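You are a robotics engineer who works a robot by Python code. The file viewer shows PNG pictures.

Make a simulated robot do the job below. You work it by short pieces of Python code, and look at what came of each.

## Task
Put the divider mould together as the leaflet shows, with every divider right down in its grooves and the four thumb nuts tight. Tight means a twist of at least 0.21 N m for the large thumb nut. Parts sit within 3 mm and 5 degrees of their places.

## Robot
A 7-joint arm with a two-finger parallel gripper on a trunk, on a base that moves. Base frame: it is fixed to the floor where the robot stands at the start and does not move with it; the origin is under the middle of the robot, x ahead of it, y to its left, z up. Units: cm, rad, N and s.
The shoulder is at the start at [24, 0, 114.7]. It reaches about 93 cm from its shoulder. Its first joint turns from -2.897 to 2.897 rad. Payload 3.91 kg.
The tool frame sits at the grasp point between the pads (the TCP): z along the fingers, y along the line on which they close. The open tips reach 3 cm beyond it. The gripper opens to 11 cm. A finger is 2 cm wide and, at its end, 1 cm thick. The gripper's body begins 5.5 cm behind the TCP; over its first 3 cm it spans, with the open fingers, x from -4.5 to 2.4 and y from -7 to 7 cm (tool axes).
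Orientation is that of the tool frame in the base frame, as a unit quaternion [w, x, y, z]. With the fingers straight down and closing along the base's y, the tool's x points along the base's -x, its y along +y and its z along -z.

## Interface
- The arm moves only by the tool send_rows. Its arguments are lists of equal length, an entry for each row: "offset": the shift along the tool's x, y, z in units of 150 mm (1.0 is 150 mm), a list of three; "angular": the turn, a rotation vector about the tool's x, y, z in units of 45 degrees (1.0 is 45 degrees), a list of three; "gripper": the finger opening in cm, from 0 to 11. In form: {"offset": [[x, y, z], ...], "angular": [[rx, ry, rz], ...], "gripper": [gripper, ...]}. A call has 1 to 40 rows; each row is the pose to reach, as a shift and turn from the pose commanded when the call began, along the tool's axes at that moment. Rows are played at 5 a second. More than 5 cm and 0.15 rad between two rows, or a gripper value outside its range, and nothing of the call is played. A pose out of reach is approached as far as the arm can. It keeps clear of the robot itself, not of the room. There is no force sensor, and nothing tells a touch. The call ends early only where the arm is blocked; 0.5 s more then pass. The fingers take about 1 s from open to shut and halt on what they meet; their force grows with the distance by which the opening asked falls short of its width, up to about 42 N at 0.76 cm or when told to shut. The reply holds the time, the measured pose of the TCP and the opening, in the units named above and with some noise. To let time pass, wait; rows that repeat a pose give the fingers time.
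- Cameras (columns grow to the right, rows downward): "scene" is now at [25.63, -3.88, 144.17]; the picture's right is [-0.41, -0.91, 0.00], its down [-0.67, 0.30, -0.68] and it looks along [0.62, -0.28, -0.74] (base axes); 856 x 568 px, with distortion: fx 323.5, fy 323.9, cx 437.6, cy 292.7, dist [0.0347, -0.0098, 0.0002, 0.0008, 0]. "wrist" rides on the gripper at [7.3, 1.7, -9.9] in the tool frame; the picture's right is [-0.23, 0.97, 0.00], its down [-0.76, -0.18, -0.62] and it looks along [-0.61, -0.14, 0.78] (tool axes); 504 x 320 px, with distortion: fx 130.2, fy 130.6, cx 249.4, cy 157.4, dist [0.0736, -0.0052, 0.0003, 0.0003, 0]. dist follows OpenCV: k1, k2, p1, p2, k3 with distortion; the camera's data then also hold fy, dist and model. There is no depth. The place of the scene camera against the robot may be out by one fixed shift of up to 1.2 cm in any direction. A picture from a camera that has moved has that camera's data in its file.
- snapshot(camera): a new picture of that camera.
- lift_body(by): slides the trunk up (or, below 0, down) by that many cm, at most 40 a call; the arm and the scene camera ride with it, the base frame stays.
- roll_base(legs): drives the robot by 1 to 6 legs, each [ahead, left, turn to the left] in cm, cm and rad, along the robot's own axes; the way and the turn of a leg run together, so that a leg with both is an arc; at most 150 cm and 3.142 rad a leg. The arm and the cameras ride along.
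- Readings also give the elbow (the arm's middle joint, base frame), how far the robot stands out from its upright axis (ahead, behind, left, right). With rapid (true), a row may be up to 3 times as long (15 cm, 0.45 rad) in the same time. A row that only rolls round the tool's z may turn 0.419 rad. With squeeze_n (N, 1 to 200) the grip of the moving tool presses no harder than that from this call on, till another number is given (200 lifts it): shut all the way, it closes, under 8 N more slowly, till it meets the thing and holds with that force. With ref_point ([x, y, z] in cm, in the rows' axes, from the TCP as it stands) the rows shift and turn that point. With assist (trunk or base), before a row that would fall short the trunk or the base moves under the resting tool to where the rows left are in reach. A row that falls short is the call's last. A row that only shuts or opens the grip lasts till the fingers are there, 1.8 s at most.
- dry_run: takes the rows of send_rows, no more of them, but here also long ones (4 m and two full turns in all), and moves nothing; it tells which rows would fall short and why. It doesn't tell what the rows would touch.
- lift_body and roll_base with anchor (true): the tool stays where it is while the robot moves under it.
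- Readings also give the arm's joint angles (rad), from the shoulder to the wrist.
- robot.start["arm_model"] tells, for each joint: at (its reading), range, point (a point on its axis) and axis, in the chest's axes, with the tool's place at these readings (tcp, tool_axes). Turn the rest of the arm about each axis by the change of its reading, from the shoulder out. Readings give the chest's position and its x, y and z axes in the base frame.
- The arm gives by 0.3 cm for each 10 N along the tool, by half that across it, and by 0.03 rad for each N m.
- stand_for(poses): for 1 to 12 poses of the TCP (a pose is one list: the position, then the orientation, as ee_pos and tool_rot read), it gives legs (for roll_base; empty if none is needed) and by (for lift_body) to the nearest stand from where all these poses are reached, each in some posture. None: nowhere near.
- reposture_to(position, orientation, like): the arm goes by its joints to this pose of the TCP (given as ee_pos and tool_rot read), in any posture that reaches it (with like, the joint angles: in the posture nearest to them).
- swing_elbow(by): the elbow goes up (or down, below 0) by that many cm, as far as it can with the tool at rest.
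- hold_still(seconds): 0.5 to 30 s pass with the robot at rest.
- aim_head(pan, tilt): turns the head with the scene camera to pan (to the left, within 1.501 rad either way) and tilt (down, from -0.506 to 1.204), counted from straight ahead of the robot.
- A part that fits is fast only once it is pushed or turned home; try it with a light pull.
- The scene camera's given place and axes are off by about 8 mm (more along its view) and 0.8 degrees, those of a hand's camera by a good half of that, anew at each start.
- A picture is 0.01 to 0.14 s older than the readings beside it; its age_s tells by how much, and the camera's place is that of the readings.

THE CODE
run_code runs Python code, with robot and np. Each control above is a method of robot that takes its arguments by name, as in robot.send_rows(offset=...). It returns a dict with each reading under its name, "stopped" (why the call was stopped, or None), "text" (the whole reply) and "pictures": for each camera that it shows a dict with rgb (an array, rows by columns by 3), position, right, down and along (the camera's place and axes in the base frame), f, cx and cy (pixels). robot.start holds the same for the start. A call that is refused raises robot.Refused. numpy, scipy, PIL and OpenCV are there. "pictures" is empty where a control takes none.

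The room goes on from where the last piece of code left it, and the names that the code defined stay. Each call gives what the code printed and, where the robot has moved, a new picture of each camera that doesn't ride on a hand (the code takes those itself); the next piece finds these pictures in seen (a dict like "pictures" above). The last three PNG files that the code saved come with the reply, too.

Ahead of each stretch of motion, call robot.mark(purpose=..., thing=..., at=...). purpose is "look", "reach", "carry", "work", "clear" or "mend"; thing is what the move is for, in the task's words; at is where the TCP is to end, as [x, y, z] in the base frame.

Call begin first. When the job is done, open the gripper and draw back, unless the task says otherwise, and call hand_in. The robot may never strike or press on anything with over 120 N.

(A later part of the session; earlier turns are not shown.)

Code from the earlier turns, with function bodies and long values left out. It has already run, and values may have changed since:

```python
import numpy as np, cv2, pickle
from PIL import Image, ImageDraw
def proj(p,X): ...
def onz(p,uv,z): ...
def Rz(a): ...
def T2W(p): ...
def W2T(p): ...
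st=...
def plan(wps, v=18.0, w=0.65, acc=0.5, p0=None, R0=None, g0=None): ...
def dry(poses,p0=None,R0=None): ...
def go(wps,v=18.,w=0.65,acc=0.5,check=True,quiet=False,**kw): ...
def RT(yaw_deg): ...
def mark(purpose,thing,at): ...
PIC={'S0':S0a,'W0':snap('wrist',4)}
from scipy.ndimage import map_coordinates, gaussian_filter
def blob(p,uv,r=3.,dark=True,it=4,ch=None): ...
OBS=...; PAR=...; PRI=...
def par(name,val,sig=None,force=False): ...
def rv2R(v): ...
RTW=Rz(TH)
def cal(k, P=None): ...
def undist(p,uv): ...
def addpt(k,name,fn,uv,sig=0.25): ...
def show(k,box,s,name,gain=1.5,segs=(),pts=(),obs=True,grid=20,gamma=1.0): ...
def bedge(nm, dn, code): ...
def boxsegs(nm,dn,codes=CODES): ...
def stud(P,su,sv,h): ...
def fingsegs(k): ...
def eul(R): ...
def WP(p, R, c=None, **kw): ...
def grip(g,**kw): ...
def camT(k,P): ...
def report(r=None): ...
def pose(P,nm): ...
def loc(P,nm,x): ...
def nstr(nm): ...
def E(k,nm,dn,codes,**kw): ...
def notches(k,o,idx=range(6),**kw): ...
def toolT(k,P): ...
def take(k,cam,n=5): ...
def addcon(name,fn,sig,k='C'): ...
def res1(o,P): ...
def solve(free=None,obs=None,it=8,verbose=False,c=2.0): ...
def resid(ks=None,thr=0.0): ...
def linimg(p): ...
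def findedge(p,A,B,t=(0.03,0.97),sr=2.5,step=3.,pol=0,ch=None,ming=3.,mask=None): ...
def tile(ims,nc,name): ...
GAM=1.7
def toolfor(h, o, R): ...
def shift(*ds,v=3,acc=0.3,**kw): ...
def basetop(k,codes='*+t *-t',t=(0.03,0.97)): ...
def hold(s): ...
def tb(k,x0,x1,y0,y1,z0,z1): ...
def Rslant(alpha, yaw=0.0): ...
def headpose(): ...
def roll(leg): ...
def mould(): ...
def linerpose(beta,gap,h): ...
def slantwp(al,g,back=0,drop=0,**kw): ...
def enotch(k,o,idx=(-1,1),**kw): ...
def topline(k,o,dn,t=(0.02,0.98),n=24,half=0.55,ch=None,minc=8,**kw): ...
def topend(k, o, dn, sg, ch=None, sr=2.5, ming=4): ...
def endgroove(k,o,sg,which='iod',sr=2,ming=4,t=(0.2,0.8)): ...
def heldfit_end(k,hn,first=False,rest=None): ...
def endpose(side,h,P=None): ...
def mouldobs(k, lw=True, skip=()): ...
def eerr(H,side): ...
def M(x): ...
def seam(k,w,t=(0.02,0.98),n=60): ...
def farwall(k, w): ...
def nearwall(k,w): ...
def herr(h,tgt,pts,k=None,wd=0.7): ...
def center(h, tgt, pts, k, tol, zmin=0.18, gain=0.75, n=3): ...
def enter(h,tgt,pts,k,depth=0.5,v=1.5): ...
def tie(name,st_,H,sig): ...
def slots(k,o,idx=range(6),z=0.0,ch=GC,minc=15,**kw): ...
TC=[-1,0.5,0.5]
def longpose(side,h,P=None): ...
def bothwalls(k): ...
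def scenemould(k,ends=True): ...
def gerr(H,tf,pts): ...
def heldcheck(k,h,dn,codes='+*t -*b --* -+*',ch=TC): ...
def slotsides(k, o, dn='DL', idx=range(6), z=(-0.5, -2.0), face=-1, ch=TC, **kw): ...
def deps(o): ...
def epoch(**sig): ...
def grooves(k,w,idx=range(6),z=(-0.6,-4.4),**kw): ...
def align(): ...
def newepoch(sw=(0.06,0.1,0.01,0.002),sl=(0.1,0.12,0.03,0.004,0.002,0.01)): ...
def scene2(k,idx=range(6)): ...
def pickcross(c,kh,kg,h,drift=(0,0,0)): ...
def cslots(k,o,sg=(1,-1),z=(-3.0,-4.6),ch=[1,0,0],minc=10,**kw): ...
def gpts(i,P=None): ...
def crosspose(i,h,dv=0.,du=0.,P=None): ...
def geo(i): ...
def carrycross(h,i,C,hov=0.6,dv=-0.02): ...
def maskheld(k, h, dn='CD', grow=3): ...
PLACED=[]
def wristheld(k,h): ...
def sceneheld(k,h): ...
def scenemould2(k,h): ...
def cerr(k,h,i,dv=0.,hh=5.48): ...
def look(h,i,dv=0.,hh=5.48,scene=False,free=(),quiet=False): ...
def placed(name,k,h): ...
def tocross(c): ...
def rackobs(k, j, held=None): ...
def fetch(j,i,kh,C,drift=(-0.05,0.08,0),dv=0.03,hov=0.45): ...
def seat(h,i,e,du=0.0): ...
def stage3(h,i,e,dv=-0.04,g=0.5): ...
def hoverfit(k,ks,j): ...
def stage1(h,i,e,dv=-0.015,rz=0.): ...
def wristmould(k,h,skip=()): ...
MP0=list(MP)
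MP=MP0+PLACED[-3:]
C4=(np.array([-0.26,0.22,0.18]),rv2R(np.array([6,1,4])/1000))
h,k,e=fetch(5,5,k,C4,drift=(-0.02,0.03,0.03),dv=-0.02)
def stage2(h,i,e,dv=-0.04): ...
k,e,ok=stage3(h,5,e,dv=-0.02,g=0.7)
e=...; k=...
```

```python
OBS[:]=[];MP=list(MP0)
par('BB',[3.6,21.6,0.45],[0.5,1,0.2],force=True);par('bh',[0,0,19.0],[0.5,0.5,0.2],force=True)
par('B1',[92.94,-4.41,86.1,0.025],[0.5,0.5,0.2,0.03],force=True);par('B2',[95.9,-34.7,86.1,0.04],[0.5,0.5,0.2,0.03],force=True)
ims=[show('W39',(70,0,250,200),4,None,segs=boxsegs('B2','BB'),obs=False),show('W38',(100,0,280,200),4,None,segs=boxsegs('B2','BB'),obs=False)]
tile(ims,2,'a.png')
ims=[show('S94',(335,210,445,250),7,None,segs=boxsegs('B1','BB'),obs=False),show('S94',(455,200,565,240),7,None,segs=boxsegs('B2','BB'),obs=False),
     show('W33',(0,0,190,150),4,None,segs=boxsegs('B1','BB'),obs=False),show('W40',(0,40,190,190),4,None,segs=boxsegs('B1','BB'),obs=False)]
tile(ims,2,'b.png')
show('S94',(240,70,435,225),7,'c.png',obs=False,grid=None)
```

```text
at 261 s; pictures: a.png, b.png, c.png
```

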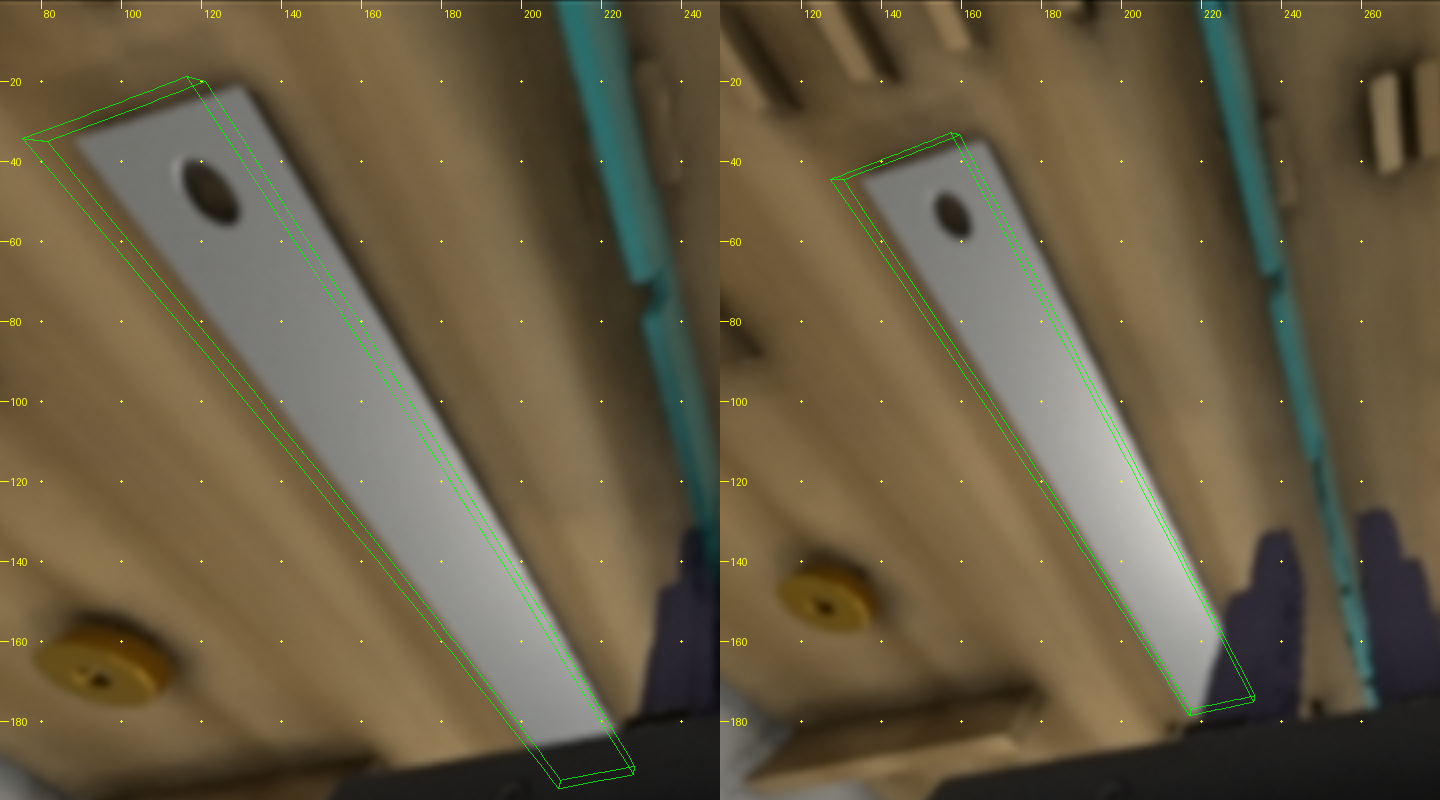

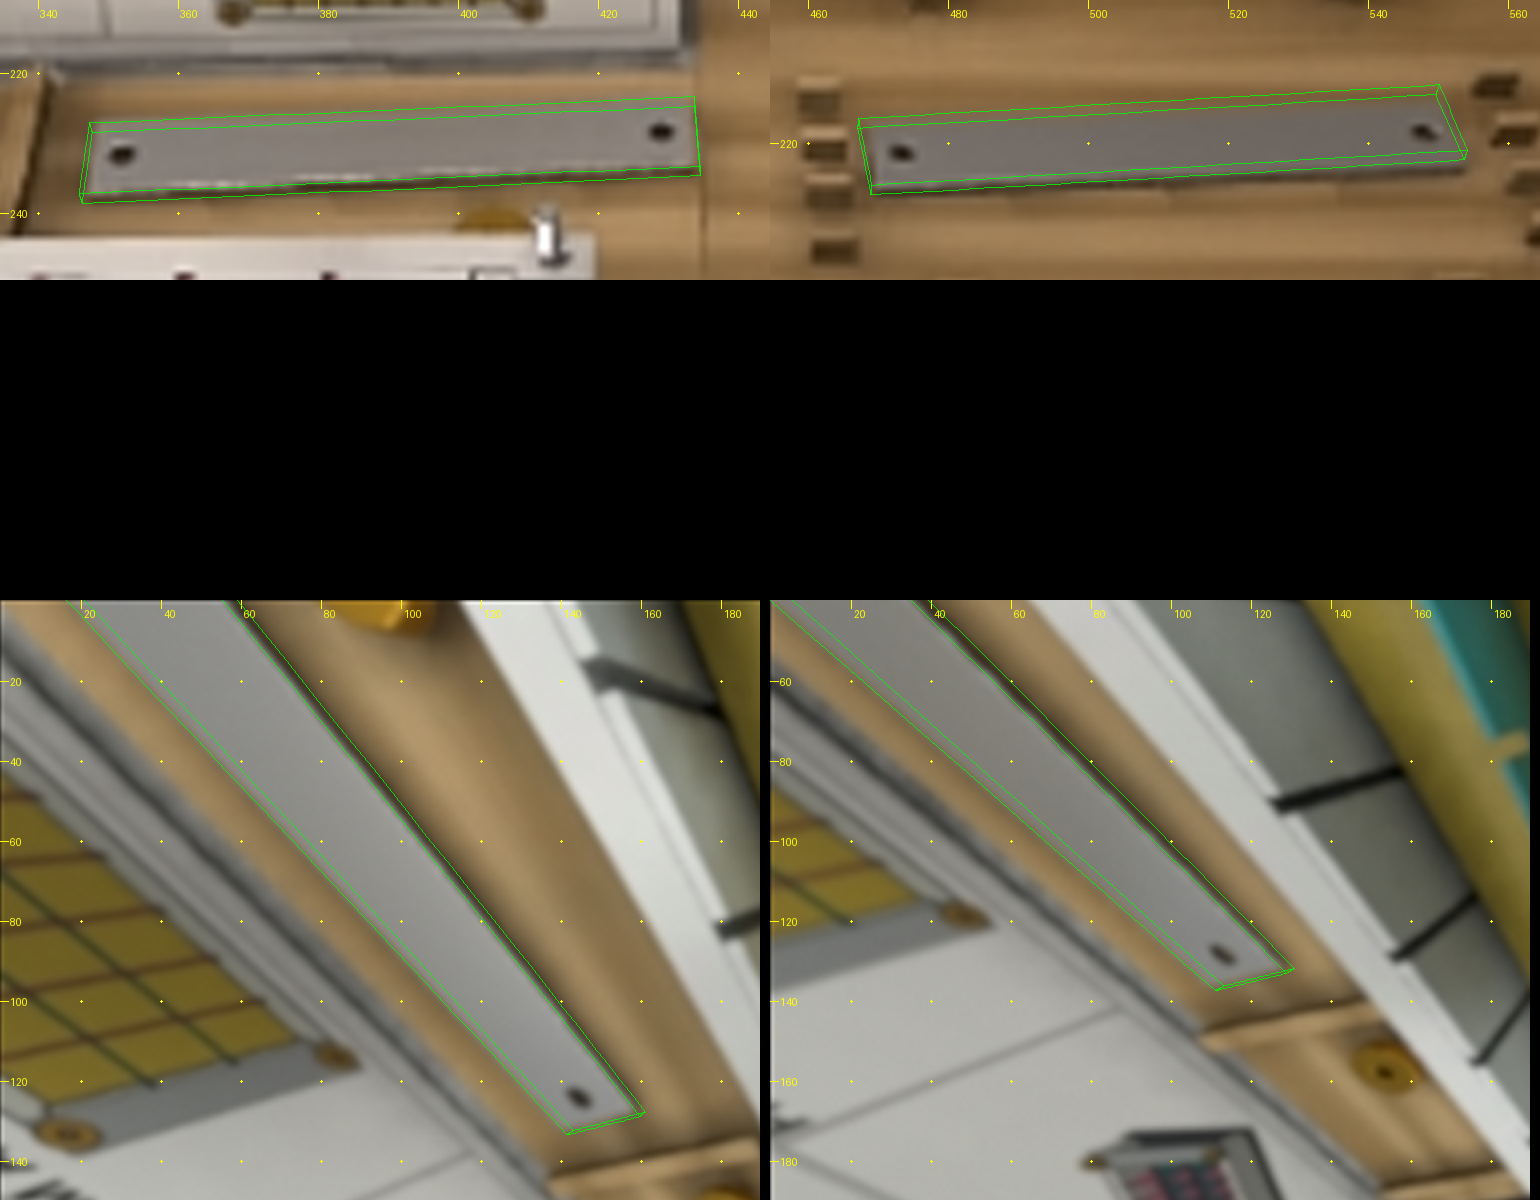

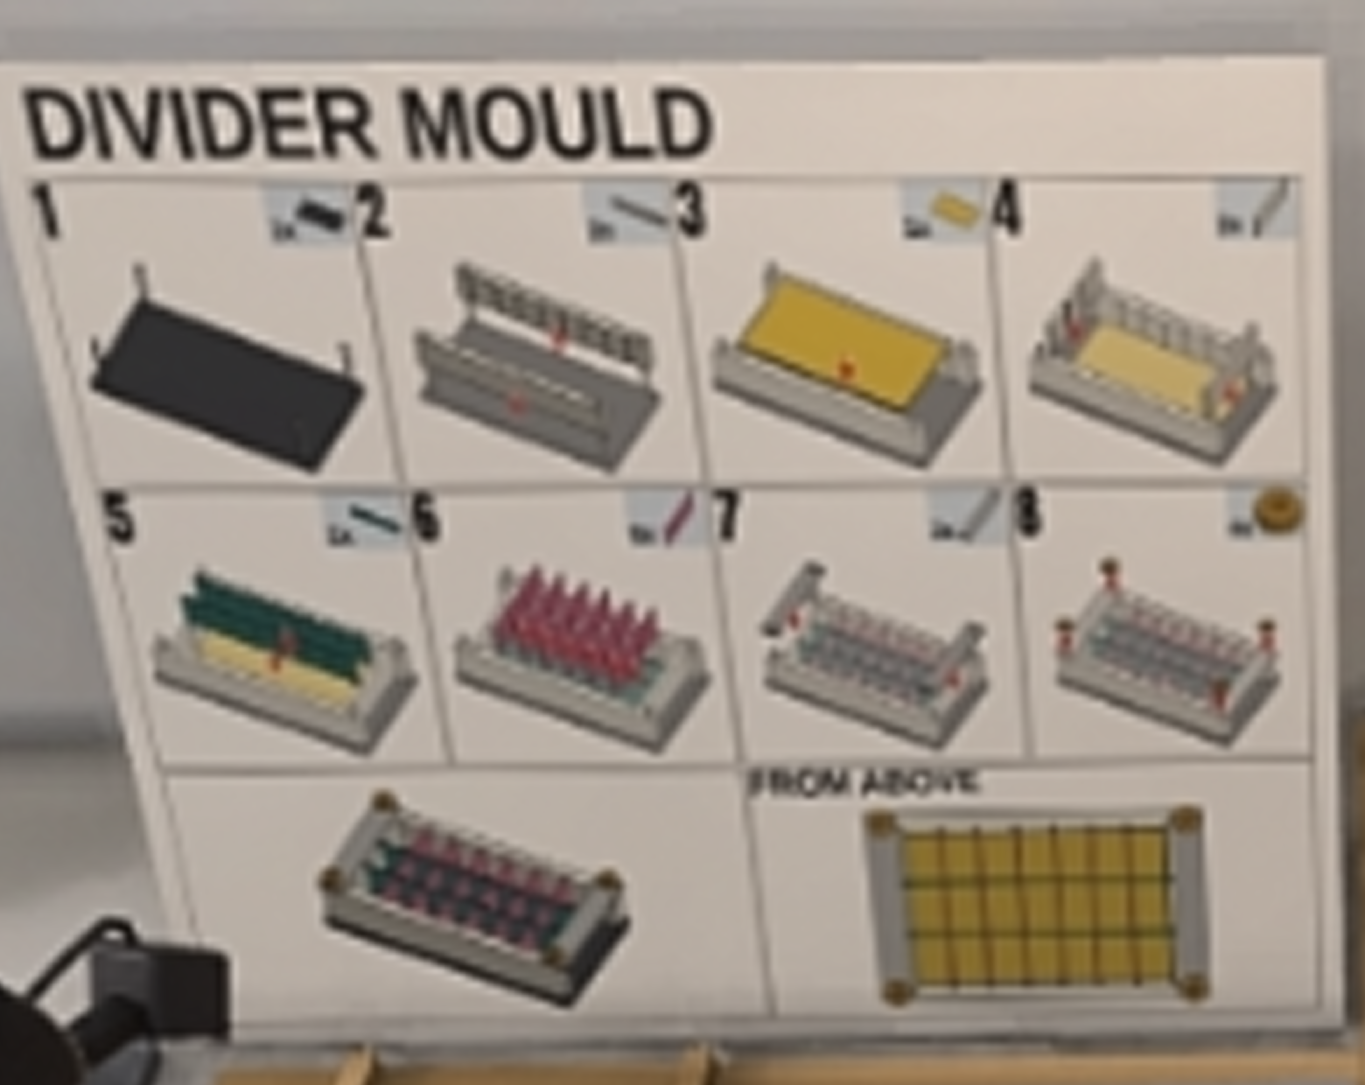

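```python
def addcircle(k,name,cfn,rfn,pol=0,ch=None,sr=2.5,ming=4,n=36,arc=None,sig=0.25,usemask=True):
    # cfn(P)->(centre,R) ; rfn(P)->radius ; pol=+1: brighter outside ; arc: (a0,a1) deg in the table frame
    OBS[:]=[o for o in OBS if not(o['k']==k and o['name']==name)]
    p=cal(k);c,R=cfn(PAR);r=rfn(PAR);a=linimg(p);H,W=a.shape[:2];out=[];sc=[];m=PIC[k].get('mask') if usemask else None
    angs=np.linspace(0,2*np.pi,n,endpoint=False) if arc is None else np.radians(np.linspace(arc[0],arc[1],n))
    ds=np.arange(-sr-2,sr+2.01,0.25)
    for t in angs:
        e=np.array([np.cos(t),np.sin(t),0]);e-=R[:,2]*(e@R[:,2]);e/=np.linalg.norm(e);tg=np.cross(R[:,2],e);X=c+r*e
        if ((X-p['position'])@p['along'])/np.linalg.norm(X-p['position'])<0.35: continue
        u0=proj(p,X);ut=proj(p,X+0.01*tg)-u0;ut/=np.linalg.norm(ut);nn=np.array([-ut[1],ut[0]]);ur=(proj(p,X+0.01*e)-u0)/0.01
        if nn@ur<0: nn=-nn
        if not(3<u0[0]<W-4 and 3<u0[1]<H-4) or (m is not None and m[int(u0[1]+.5),int(u0[0]+.5)]): continue
        q=u0+ds[:,None]*nn;pr=cv2.remap(a,q[:,0].astype(np.float32)[None],q[:,1].astype(np.float32)[None],cv2.INTER_CUBIC,borderMode=cv2.BORDER_REPLICATE)[0]
        def grad(pr):
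            gr=gaussian_filter(np.gradient(pr,0.25,axis=0),(2,0),mode='nearest')
            gm=gr@np.array(ch,float) if ch is not None else (gr.mean(1) if pol else np.linalg.norm(gr,axis=1)/1.732)
            return gm*pol if pol else np.abs(gm)
        g0=grad(255*(np.clip(pr,0.01,None)/255)**(1/GAM));gm=grad(pr)
        cc=[j for j in range(1,len(ds)-1) if abs(ds[j])<=sr and gm[j]>=gm[j-1] and gm[j]>gm[j+1] and g0[j]>ming]
        if not cc: continue
        j=max(cc,key=lambda j:g0[j]*np.exp(-0.5*(ds[j]/sr)**2));x=ds[j]+0.125*(gm[j-1]-gm[j+1])/(gm[j-1]-2*gm[j]+gm[j+1])
        out.append(u0+x*nn);sc.append(nn@ur)
    if len(out)<3: return 0
    OBS.append(dict(k=k,name=name,kind='o',cfn=cfn,rfn=rfn,uv=np.array(out),n=undist(PIC[k],out),sc=np.array(sc),sig=sig));return len(out)
_res1=res1
def res1(o,P):
    if o['kind']!='o': return _res1(o,P)
    c,R,s_=camT(o['k'],P);C,Rc=o['cfn'](P);d=np.c_[o['n']/s_,np.ones(len(o['n']))]@R
    X=c+d*(((C-c)@Rc[:,2])/(d@Rc[:,2]))[:,None]
    return (np.linalg.norm(X-C,axis=1)-o['rfn'](P))*o['sc']
_show=show
def circsegs(C,r,R=np.eye(3),n=24):
    t=np.linspace(0,2*np.pi,n+1);X=np.array(C)+r*(np.cos(t)[:,None]*R[:,0]+np.sin(t)[:,None]*R[:,1]);return list(zip(X[:-1],X[1:]))
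def show(k,box,s,name,segs=(),obs=True,**kw):
    keep=list(OBS);circ=[o for o in OBS if o['k']==k and o['kind']=='o'];OBS[:]=[o for o in OBS if o['kind'] not in 'oc'];segs=list(segs)
    if obs:
        for o in circ: C,R=o['cfn'](PAR);segs+=circsegs(C,o['rfn'](PAR),R)
    try: im=_show(k,box,s,None,segs=segs,obs=obs,**kw)
    finally: OBS[:]=keep
    if obs:
        d=ImageDraw.Draw(im)
        for o in circ:
            for q in o['uv']: X,Y=(q[0]-int(box[0])+.5)*s-.5,(q[1]-int(box[1])+.5)*s-.5;d.ellipse([X-1.5,Y-1.5,X+1.5,Y+1.5],fill=(255,0,0))
    if name: im.save(name)
    return im
par('hr',[0.52],[0.1],force=True)
def barhole(o,sg): return lambda P:(loc(P,o,[P['bh'][0],P['bh'][1]+sg*P['bh'][2]/2,0]),pose(P,o)[1])
BC=[0,0,1]
def barobs(k,o,edges='+*t -*t *+t *-t',hs=(1,-1),sr=2):
    r=E(k,o,'BB',edges,sr=sr,ming=5,ch=BC)
    for sg in hs:
        if k[0]=='W': r.append(addcircle(k,nstr(o)+'h%d'%sg,barhole(o,sg),lambda P:P['hr'][0],pol=1,sr=sr))
        else: addpt(k,nstr(o)+'h%d'%sg,lambda P,sg=sg:barhole(o,sg)(P)[0],blob(PIC[k],proj(cal(k),barhole(o,sg)(PAR)[0]),2.3),0.3)
    return r
PAR['B2'][:]=[95.45,-34.7,86.1,0.03]
for it in range(4):
    for k in('W38','W39'): barobs(k,'B2',hs=(-1,),sr=5-it,edges='+*t -*t *-t')
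    for k in('W33','W40'): barobs(k,'B1',hs=(1,),sr=2.5,edges='+*t -*t *+t')
    barobs('S94','B1',edges='+*t *+t *-t');barobs('S94','B2',edges='+*t *+t *-t')
    addcon('bz',lambda P:P['B1'][2]-P['B2'][2],0.02)
    solve(free=['B1','B2','BB','bh','hr'],verbose=it==3)
resid()
tile([show('W39',(70,0,250,200),4,None),show('W33',(0,0,180,200),4,None)],2,'a.png')
```

```text
B1 [93.0047 -4.4362 85.9715  0.0212] +- [0.0496 0.0194 0.0473 0.0026]
B2 [ 95.5048 -34.7364  85.9658   0.0074] +- [0.0355 0.0156 0.0461 0.0023]
BB [ 3.6073 21.1439  0.45  ] +- [0.0201 0.0283 0.2   ]
bh [ 0.0337  0.028  18.9782] +- [0.0195 0.0152 0.0341]
hr [0.4684] +- [0.0086]
W38 B2+*t[0.32] B2-*t[0.64] B2*-t[-0.13] B2h-1[0.03]
W39 B2+*t[-0.25] B2-*t[-0.28] B2*-t[0.06] B2h-1[0.17]
W33 B1+*t[-0.08] B1-*t[-0.04] B1*+t[0.09] B1h1[-0.08]
W40 B1+*t[0.05] B1-*t[-0.01] B1*+t[0.05] B1h1[-0.21]
S94 B1+*t[0.08] B1*+t[-0.14] B1*-t[0.1] B1h1[0.17 0.24] B1h-1[-0.05  0.37] B2+*t[0.08] B2*+t[0.08] B2*-t[0.11] B2h1[-0.03  0.04] B2h-1[-0.15  0.3 ]
C bz[0.01]
at 261 s; pictures: a.png
```

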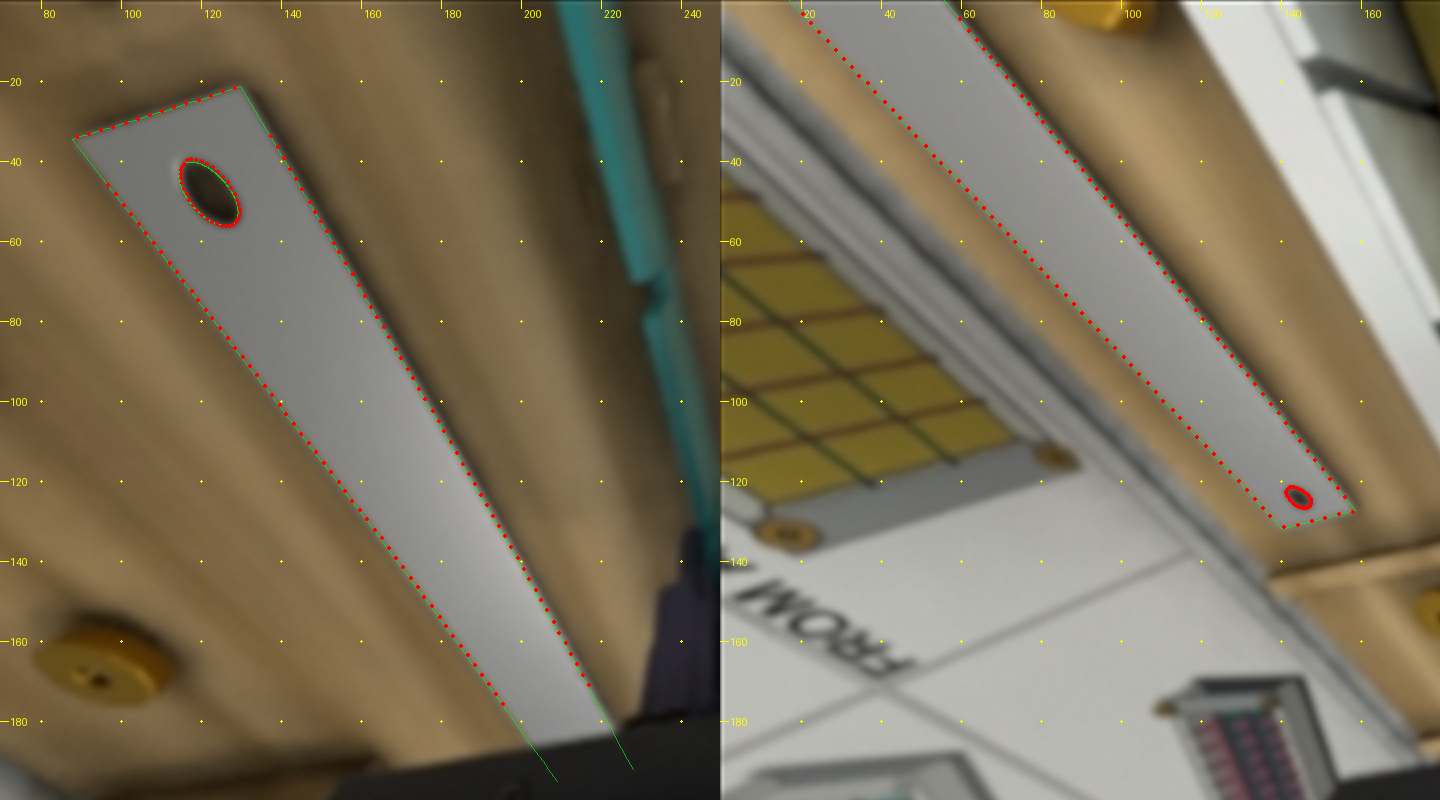

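```python
par('bh',[0,0,19.0],[0.001,0.001,0.03],force=True);par('BB',[3.605,21.15,0.35],[0.02,0.03,0.001],force=True)
solve(free=['B1','B2','BB','bh','hr'],verbose=True)
d=PAR['B1'];yaw=-90+np.degrees(d[3])
C5=(np.array([-0.05,0.15,0.05]),rv2R(np.array([0,3,4])/1000))
w=[dict(p=st.p+T2W([0,0,5.8]),r=2.0,v=13),WP([d[0]-1,d[1]+1,97.8],yaw,C5,r=3,g=5.0),WP([d[0],d[1],94],yaw,C5,r=1,v=12),WP([d[0],d[1],90.4],yaw,C5,v=9)]
print(dry(plan(w,g0=1.7,w=0.7)))
d2=PAR['B2'];print(dry([(T2W([d2[0],d2[1],z]),RT(-90),5) for z in(98,93,88.6)]))
mark('clear','cross divider',st.p+T2W([0,0,5.8]))
grip(1.7,quiet=True)
mark('reach','clamp bar',T2W([d[0],d[1],88.7]))
go(w,w=0.7)
take('W95','wrist');take('S95','scene',8)
OBS[:]=[o for o in OBS if o['k'] not in('W38','W39','W33','W40')]
for it in range(2):
    barobs('W95','B1',hs=(-1,),sr=3,edges='+*t -*t *-t')
    E('W95','wf','LW','+*t +*b',sr=2,ming=4,t=(0.02,0.5))
    solve(free=['B1','dW95','hr'],verbose=it==1)
resid(['W95']);print(toolT('W95',PAR)[0])
show('W95',(0,0,504,220),3,'a.png',segs=fingsegs('W95'))
show('S95',(190,200,600,370),3.7,'b.png',obs=False)
```

```text
B1 [92.9973 -4.4335 85.9799  0.0199] +- [0.0464 0.0174 0.044  0.0025]
B2 [ 95.502  -34.724   85.9762   0.0081] +- [0.0338 0.0121 0.0429 0.0021]
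BB [ 3.605 21.158  0.35 ] +- [0.0142 0.019  0.001 ]
bh [ 0.      0.0001 18.9805] +- [0.001  0.001  0.0209]
hr [0.4696] +- [0.0087]
every row is in reach
every row is in reach
t 265.8 tool [92.744 -4.408 90.411] yaw -88.75 [ 2.8 -2. ] | act-cmd [-0.303  0.175  0.061] [2.8 1.  5.8] dq [ -9.9   1.6   0.9  14.7   0.6   2.2 -10.7] | gap 5.04 q [-0.766, 1.534, 1.585, 1.239, 1.604, 1.545, 1.075] cz 113.15 
B1 [93.0387 -4.402  85.9727  0.0256] +- [0.0288 0.0226 0.0181 0.0023]
dW95 [ 0.0316 -0.0497  0.0037 -0.     -0.0001  0.    ] +- [0.0242 0.0242 0.0229 0.001  0.001  0.0009]
hr [0.5037] +- [0.0091]
W95 B1+*t[-0.26] B1-*t[0.16] B1*-t[-0.01] B1h-1[0.02] wf+*t[-0.08] wf+*b[0.13]
[92.776 -4.458 90.415]
at 266 s; pictures: scene, a.png, b.png
```

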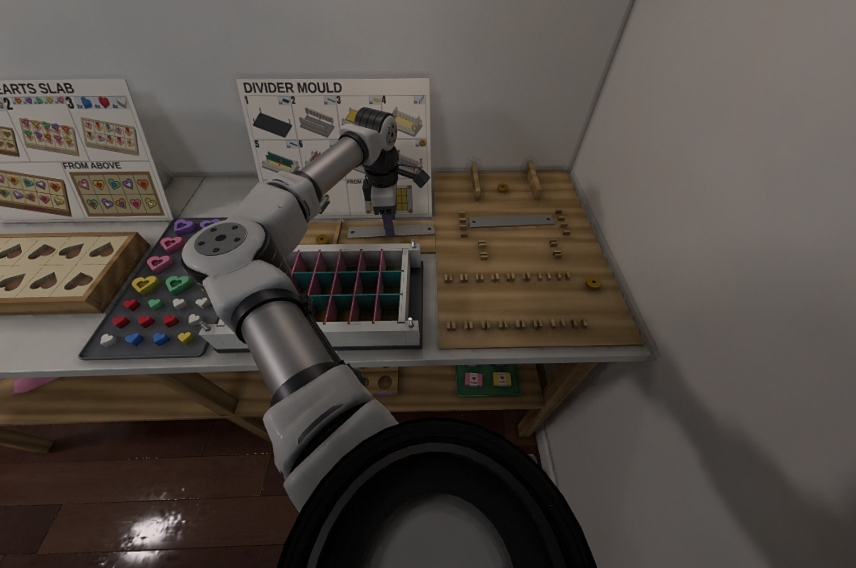

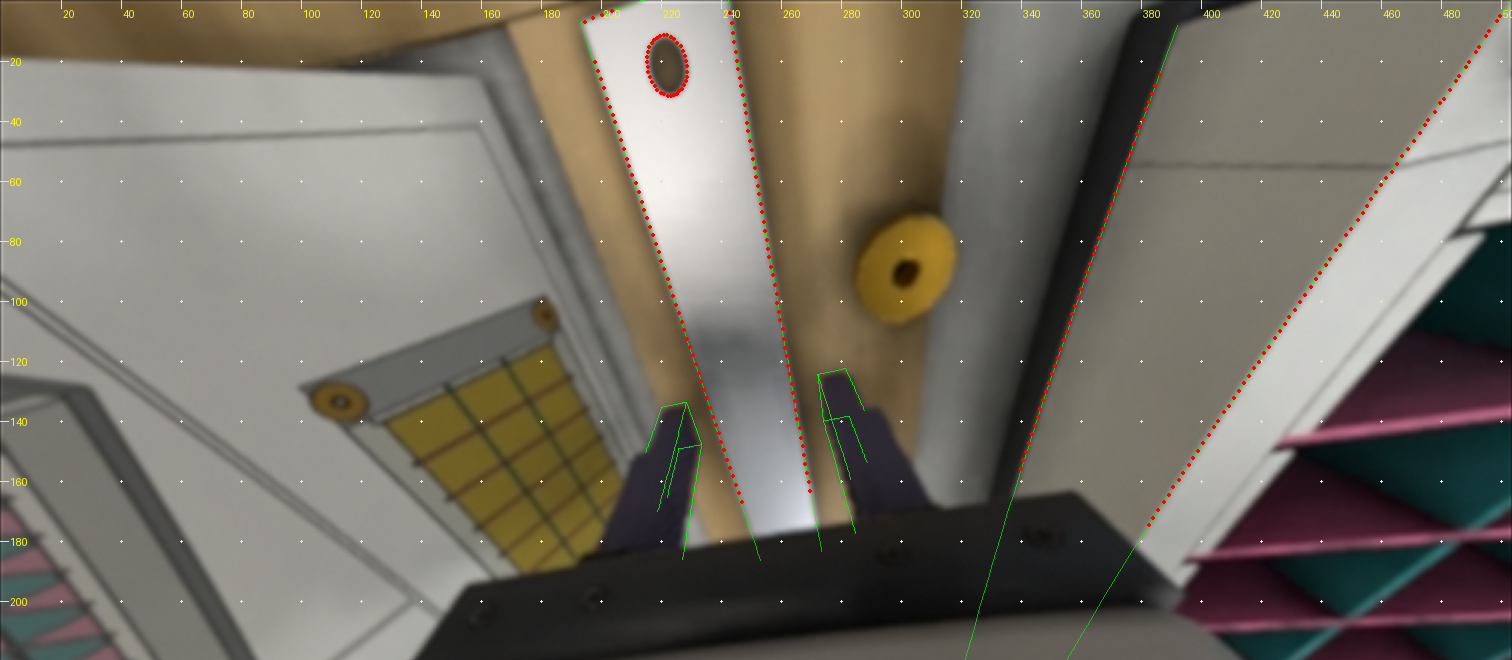

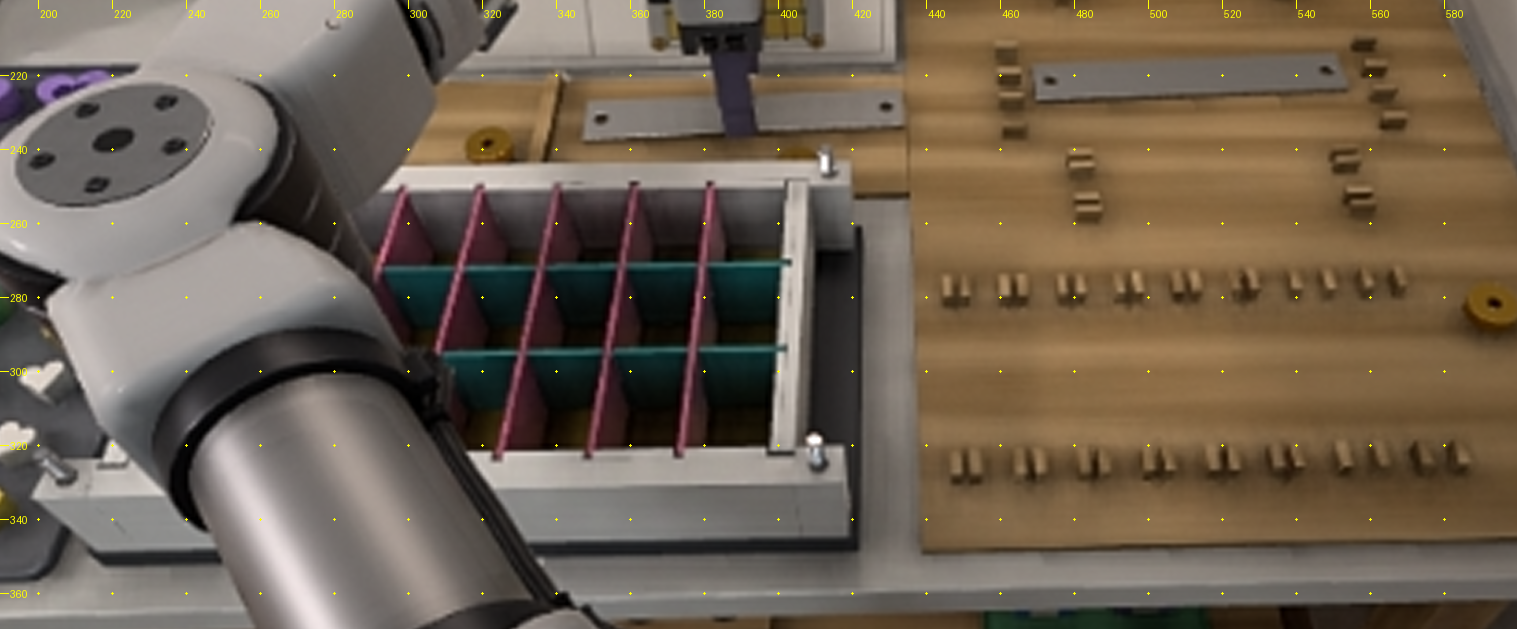

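```python
d=PAR['B1'];o=toolT('W95',PAR)[0]
e=np.array([d[0]-0.05,d[1],88.64])-o
shift([e[0],e[1],-0.9],[0,0,e[2]+0.9],v=4)
take('W96','wrist')
for it in range(2):
    barobs('W96','B1',hs=(-1,),sr=3,edges='+*t -*t');E('W96','wf','LW','+*t +*b',sr=2,ming=4,t=(0.02,0.5))
    solve(free=['B1','dW95','dW96','hr'],verbose=it==1)
resid(['W96']);print(toolT('W96',PAR)[0])
show('W96',(140,0,380,200),5,'a.png')
```

```text
t 267.1 tool [93.042 -4.438 88.667] yaw -88.83 [ 1.1 -1.4] | act-cmd [-0.218  0.09   0.092] [1.1 1.6 4.5] dq [-6.5  1.5  0.1 10.2 -0.7  2.8 -8.1] | gap 5.05 q [-0.754, 1.511, 1.6, 1.215, 1.618, 1.522, 1.087] cz 113.16 
B1 [93.0335 -4.4115 85.9673  0.0259] +- [0.0214 0.0206 0.0174 0.0017]
dW95 [ 0.0282 -0.0583  0.0009 -0.0001 -0.0001  0.    ] +- [0.019  0.0222 0.0185 0.0009 0.001  0.0009]
dW96 [ 0.06    0.0412 -0.0409  0.0003 -0.0003  0.0003] +- [0.019  0.0229 0.0157 0.0009 0.001  0.0009]
hr [0.5052] +- [0.0061]
W96 B1+*t[-0.29] B1-*t[0.14] B1h-1[0.01] wf+*t[-0.08] wf+*b[0.06]
[93.102 -4.396 88.626]
at 267 s; pictures: scene, a.png
```

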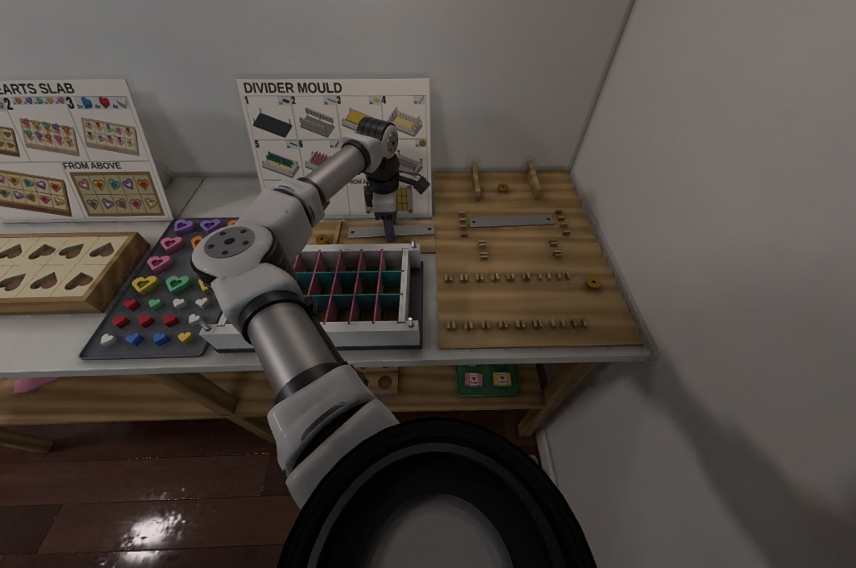

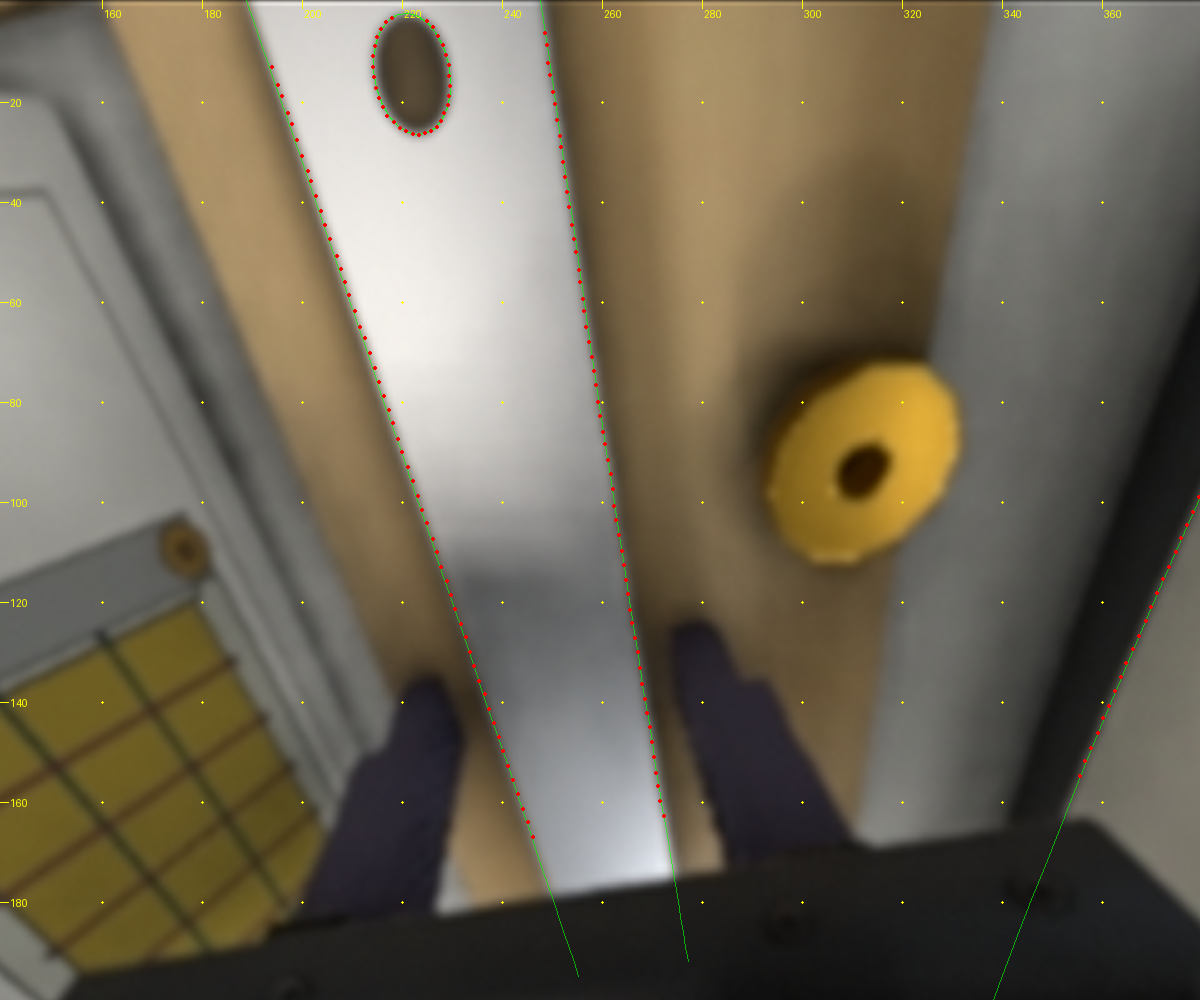

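```python
grip(0,squeeze_n=40)
mark('carry','clamp bar',T2W([71.93,24.5,95.5]))
shift([0,0,2.5],v=6)
take('W97','wrist');take('S97','scene',8)
def heldbar(k,h,first=False,rest=None):
    H=(k,h)
    if k[0]=='W':
        E(k,H,'BB','+*t -*t',sr=2.5,ming=5,ch=BC,t=(0.03,0.42));addcircle(k,h+'h',barhole(H,-1),lambda P:P['hr'][0],pol=1,sr=2.5,arc=None)
o,R=toolT('W96',PAR)
par('hb1',[0,PAR['B1'][1]-o[1],PAR['B1'][2]-o[2],0,0,0],[0.03,0.1,0.05,0.006,0.03,0.01],force=True)
for it in range(3):
    heldbar('W97','hb1');solve(free=['hb1'],verbose=it==2)
resid(['W97'])
show('W97',(140,0,380,200),5,'a.png')
show('S97',(335,200,445,250),10,'b.png',segs=boxsegs(('S97','hb1'),'BB',['+*t','-*t','*+t','*-t']),obs=False)
```

```text
t 268.2 tool [93.05  -4.484 88.664] yaw -88.94 [2.1 0.4] | act-cmd [-0.21   0.044  0.089] [2.1 3.4 2.5] dq [-4.4  1.9  0.6  8.2 -1.2  4.5 -6.3] | gap 3.51 q [-0.752, 1.511, 1.6, 1.213, 1.618, 1.524, 1.089] cz 113.16 
t 269.4 tool [93.165 -4.352 91.101] yaw -88.96 [ 2.  -0.3] | act-cmd [-0.095  0.176  0.026] [2.  2.7 2.2] dq [-2.8  1.   0.8  1.2 -0.6  3.  -0.6] | gap 3.51 q [-0.754, 1.545, 1.581, 1.215, 1.593, 1.553, 1.091] cz 113.15 
hb1 [-0.0042 -0.0259 -2.6733  0.0036  0.0106  0.0019] +- [0.019  0.0161 0.0474 0.0025 0.0095 0.0098]
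W97 hb1+*t[-0.08] hb1-*t[0.03] hb1h[0.1]
at 269 s; pictures: scene, a.png, b.png
```

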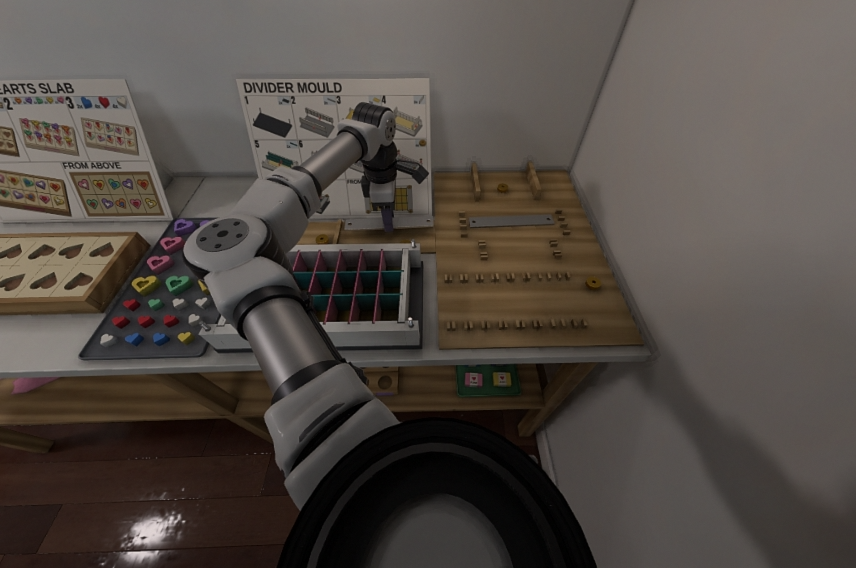

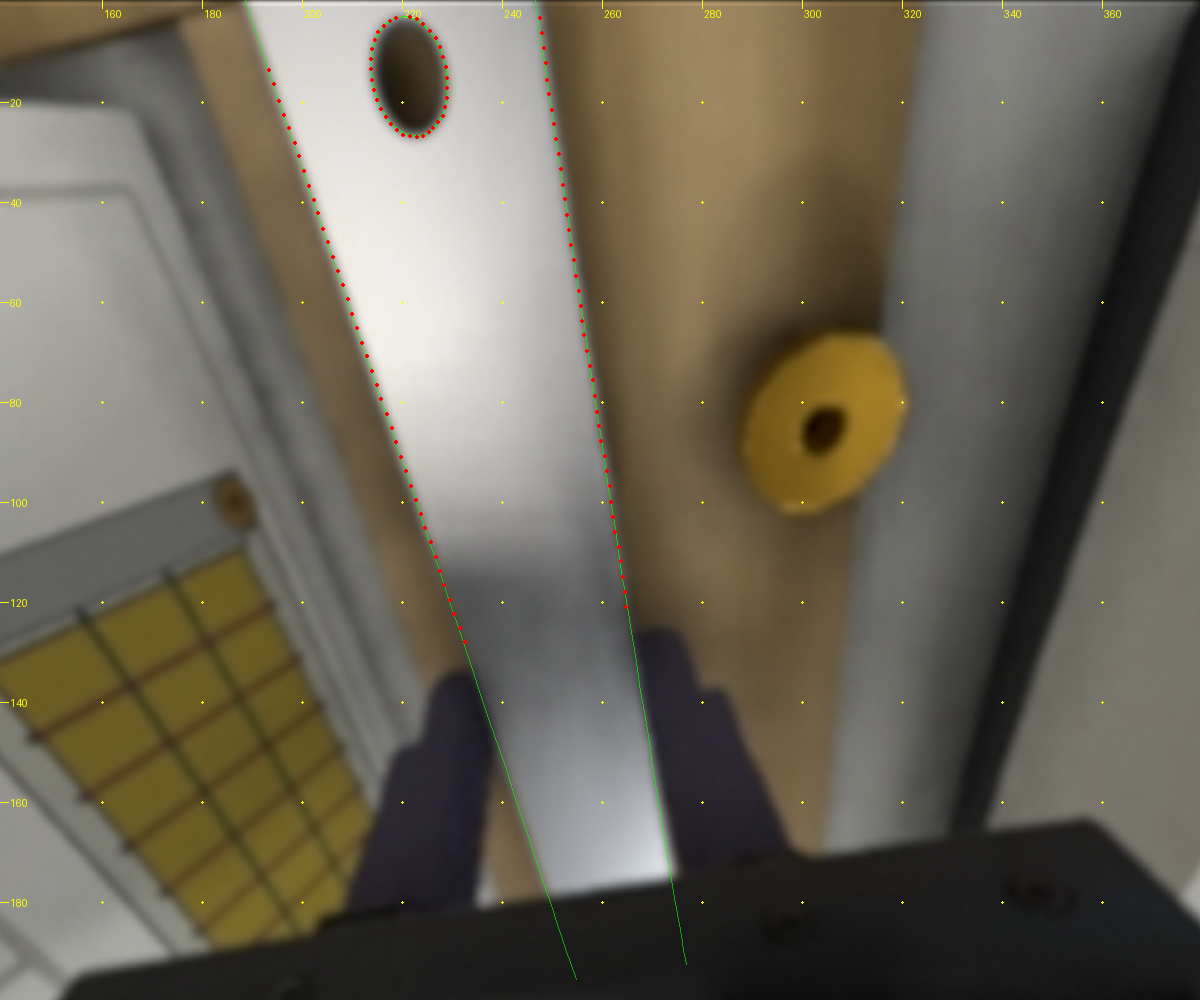

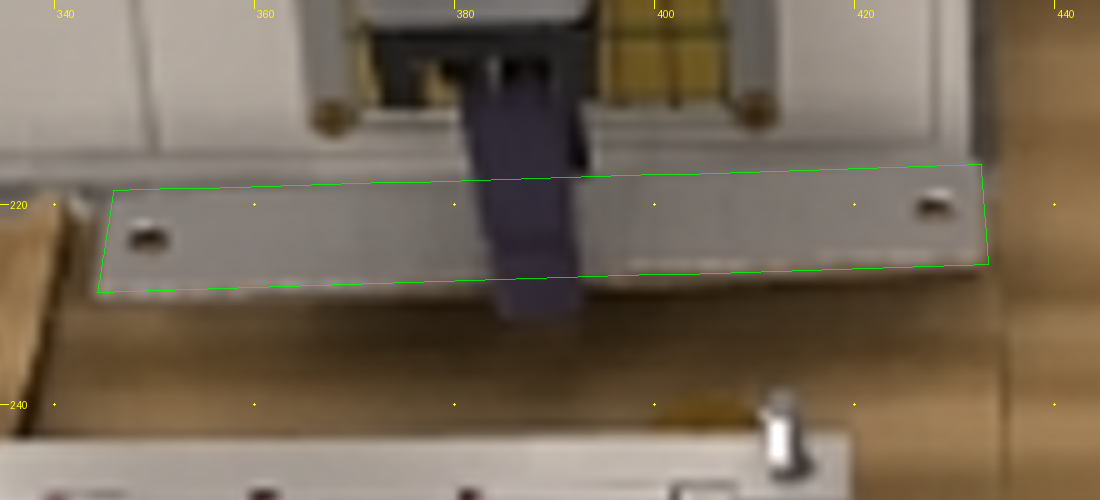

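```python
SN={'FL':(1,1),'FR':(1,-1),'NL':(-1,1),'NR':(-1,-1)}
for n,(su,sv) in SN.items(): par('s'+n,stud(PAR,su,sv,PAR['sh'][0]),[0.1,0.1,0.1],force=True);print(n,PAR['s'+n])
par('srad',[0.4],[0.05],force=True)
I3=np.eye(3)
def stop(n): return lambda P:(P['s'+n],I3)
ims=[]
for k,n in [('W93','FL'),('W86','FL'),('W92','FL'),('W84','FL'),('W81','FL'),('W48','FR'),('W58','FR'),('W65','FR'),('W81','NR'),('W78','NR'),('S94','NL'),('S94','NR')]:
    u=proj(cal(k),PAR['s'+n]);r=28 if k[0]=='W' else 14
    ims.append(show(k,(u[0]-r,u[1]-r,u[0]+r,u[1]+r),364/(2*r),None,segs=circsegs(PAR['s'+n],0.4)+circsegs(PAR['s'+n]-[0,0,PAR['s'+n][2]-92.465],0.4),obs=False))
tile(ims,4,'a.png')
```

```text
FL [81.444 24.258 94.558]
FR [ 80.725 -10.493  94.558]
NL [62.454 24.65  94.558]
NR [ 61.735 -10.1    94.558]
at 269 s; pictures: a.png
```

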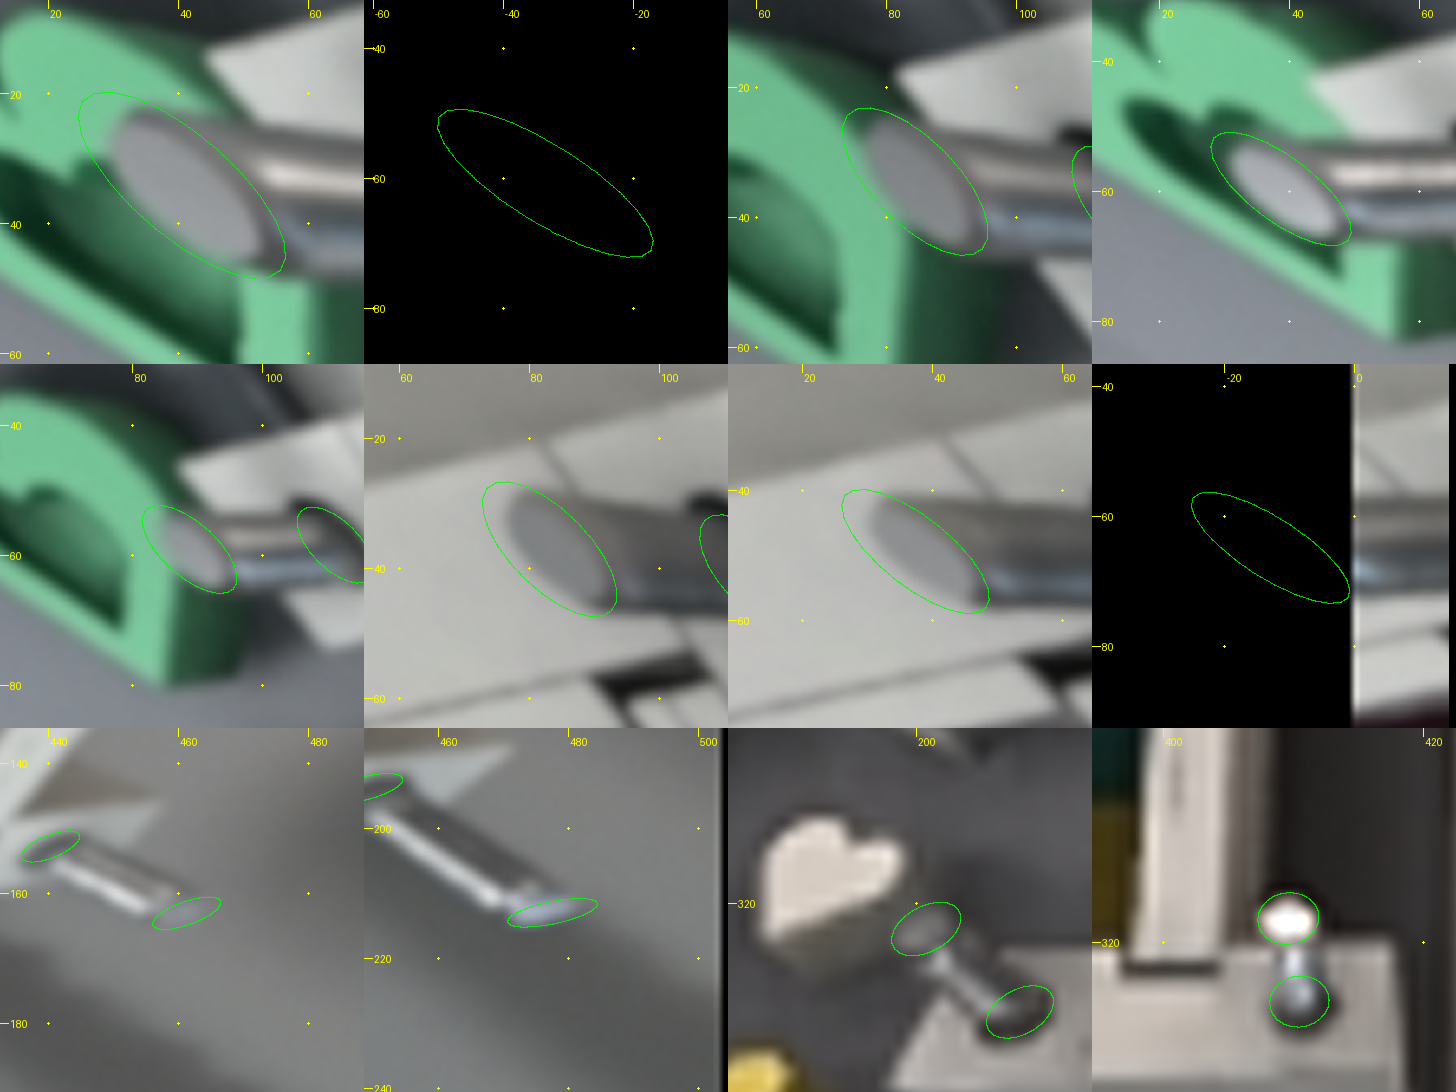

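```python
PAR['srad'][0]=0.31;PRI['srad'][0][0]=0.31
for it in range(2):
    for k,n in [('W93','FL'),('W92','FL'),('W84','FL'),('W48','FR'),('W58','FR')]:
        addcircle(k,'top'+n,stop(n),lambda P:P['srad'][0],sr=1.8,ming=3,n=30,sig=0.4,usemask=False)
    addcon('sz',lambda P:P['sFL'][2]-P['sFR'][2],0.01)
    solve(free=['sFL','sFR','srad'],verbose=it==1)
resid(['W93','W92','W84','W48','W58'])
dFL=PAR['sFL']-stud(PAR,1,1,PAR['sh'][0]);dFR=PAR['sFR']-stud(PAR,1,-1,PAR['sh'][0]);print(dFL,dFR)
PAR['sNL'][:]=stud(PAR,-1,1,PAR['sh'][0])+dFL*[0.5,1,1];PAR['sNR'][:]=stud(PAR,-1,-1,PAR['sh'][0])+dFR*[0.5,1,1]
OBS[:]=[o for o in OBS if not o['name'].startswith('top') and o['name']!='sz']
def barpose(side,zb):
    A,B=PAR['sF'+side],PAR['sN'+side];d=A-B;c=(A+B)/2;c[2]=zb+PAR['BB'][2]
    return c,Rz(np.arctan2(d[1],d[0])+np.pi/2)
print(barpose('L',92.465),barpose('R',92.465))
PAR['hb1'][4]=0.005
p,R=toolfor('hb1',*barpose('L',PAR['sFL'][2]+0.5));print(p,eul(R))
C6=(np.array([-0.2,0.2,0.15]),rv2R(np.array([5,2,3])/1000))
w=[dict(p=st.p+T2W([0,0,8.6]),r=3.0,v=12),WP(p+[0,0,100.3-p[2]],R,C6,r=1.2,v=15),WP(p,R,C6,v=6)]
ps=plan(w,w=0.6);print(dry(ps))
for P_,R_,g_ in ps[::2]:
    Rt=RTW.T@R_;o=W2T(P_);print(o.round(1),[(o+Rt@[s_*10.6,0,3]).round(1).tolist() for s_ in(1,-1)])
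```

```text
sFL [81.4342 24.2962 94.5469] +- [0.0116 0.0394 0.0384]
sFR [ 80.7175 -10.5053  94.5466] +- [0.0138 0.0395 0.0386]
srad [0.293] +- [0.0047]
W93 topFL[0.03]
W92 topFL[0.02]
W84 topFL[0.03]
W48 topFR[-0.01]
W58 topFR[-0.09]
[-0.01   0.038 -0.011] [-0.008 -0.013 -0.012]
(array([71.941, 24.493, 92.815]), array([[ 0.021, -1.   ,  0.   ],
       [ 1.   ,  0.021,  0.   ],
       [ 0.   ,  0.   ,  1.   ]])) (array([ 71.224, -10.309,  92.815]), array([[ 0.021, -1.   ,  0.   ],
       [ 1.   ,  0.021,  0.   ],
       [ 0.   ,  0.   ,  1.   ]]))
[71.902 24.493 98.07 ] (np.float64(-1.389), array([ 1.8, -5. ]))
every row is in reach
[93.3 -4.5 91.5] [[93.4, -15.1, 88.5], [93.1, 6.1, 88.5]]
[93.3 -4.5 95.2] [[93.4, -15.1, 92.2], [93.1, 6.1, 92.2]]
[92.7 -3.8 99.1] [[93.0, -14.4, 96.1], [92.5, 6.8, 96.1]]
[89.8  0.1 99.8] [[92.6, -10.1, 96.8], [87.1, 10.4, 96.7]]
[86.6  4.6 99.8] [[91.7, -4.7, 96.9], [81.5, 13.9, 96.8]]
[83.3  9.  99.9] [[90.4, 1.2, 96.9], [76.2, 16.9, 96.9]]
[ 80.   13.5 100. ] [[88.8, 7.5, 97.0], [71.3, 19.5, 96.9]]
[ 76.8  18.  100. ] [[86.7, 14.2, 97.1], [66.9, 21.7, 97.0]]
[ 73.5  22.4 100.1] [[84.0, 21.1, 97.2], [63.0, 23.7, 97.0]]
[72.1 24.3 98.9] [[82.7, 24.0, 95.9], [61.5, 24.6, 95.8]]
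[72.1 24.3 97.9] [[82.7, 24.0, 95.0], [61.5, 24.6, 94.8]]
at 269 s; pictures: scene
```

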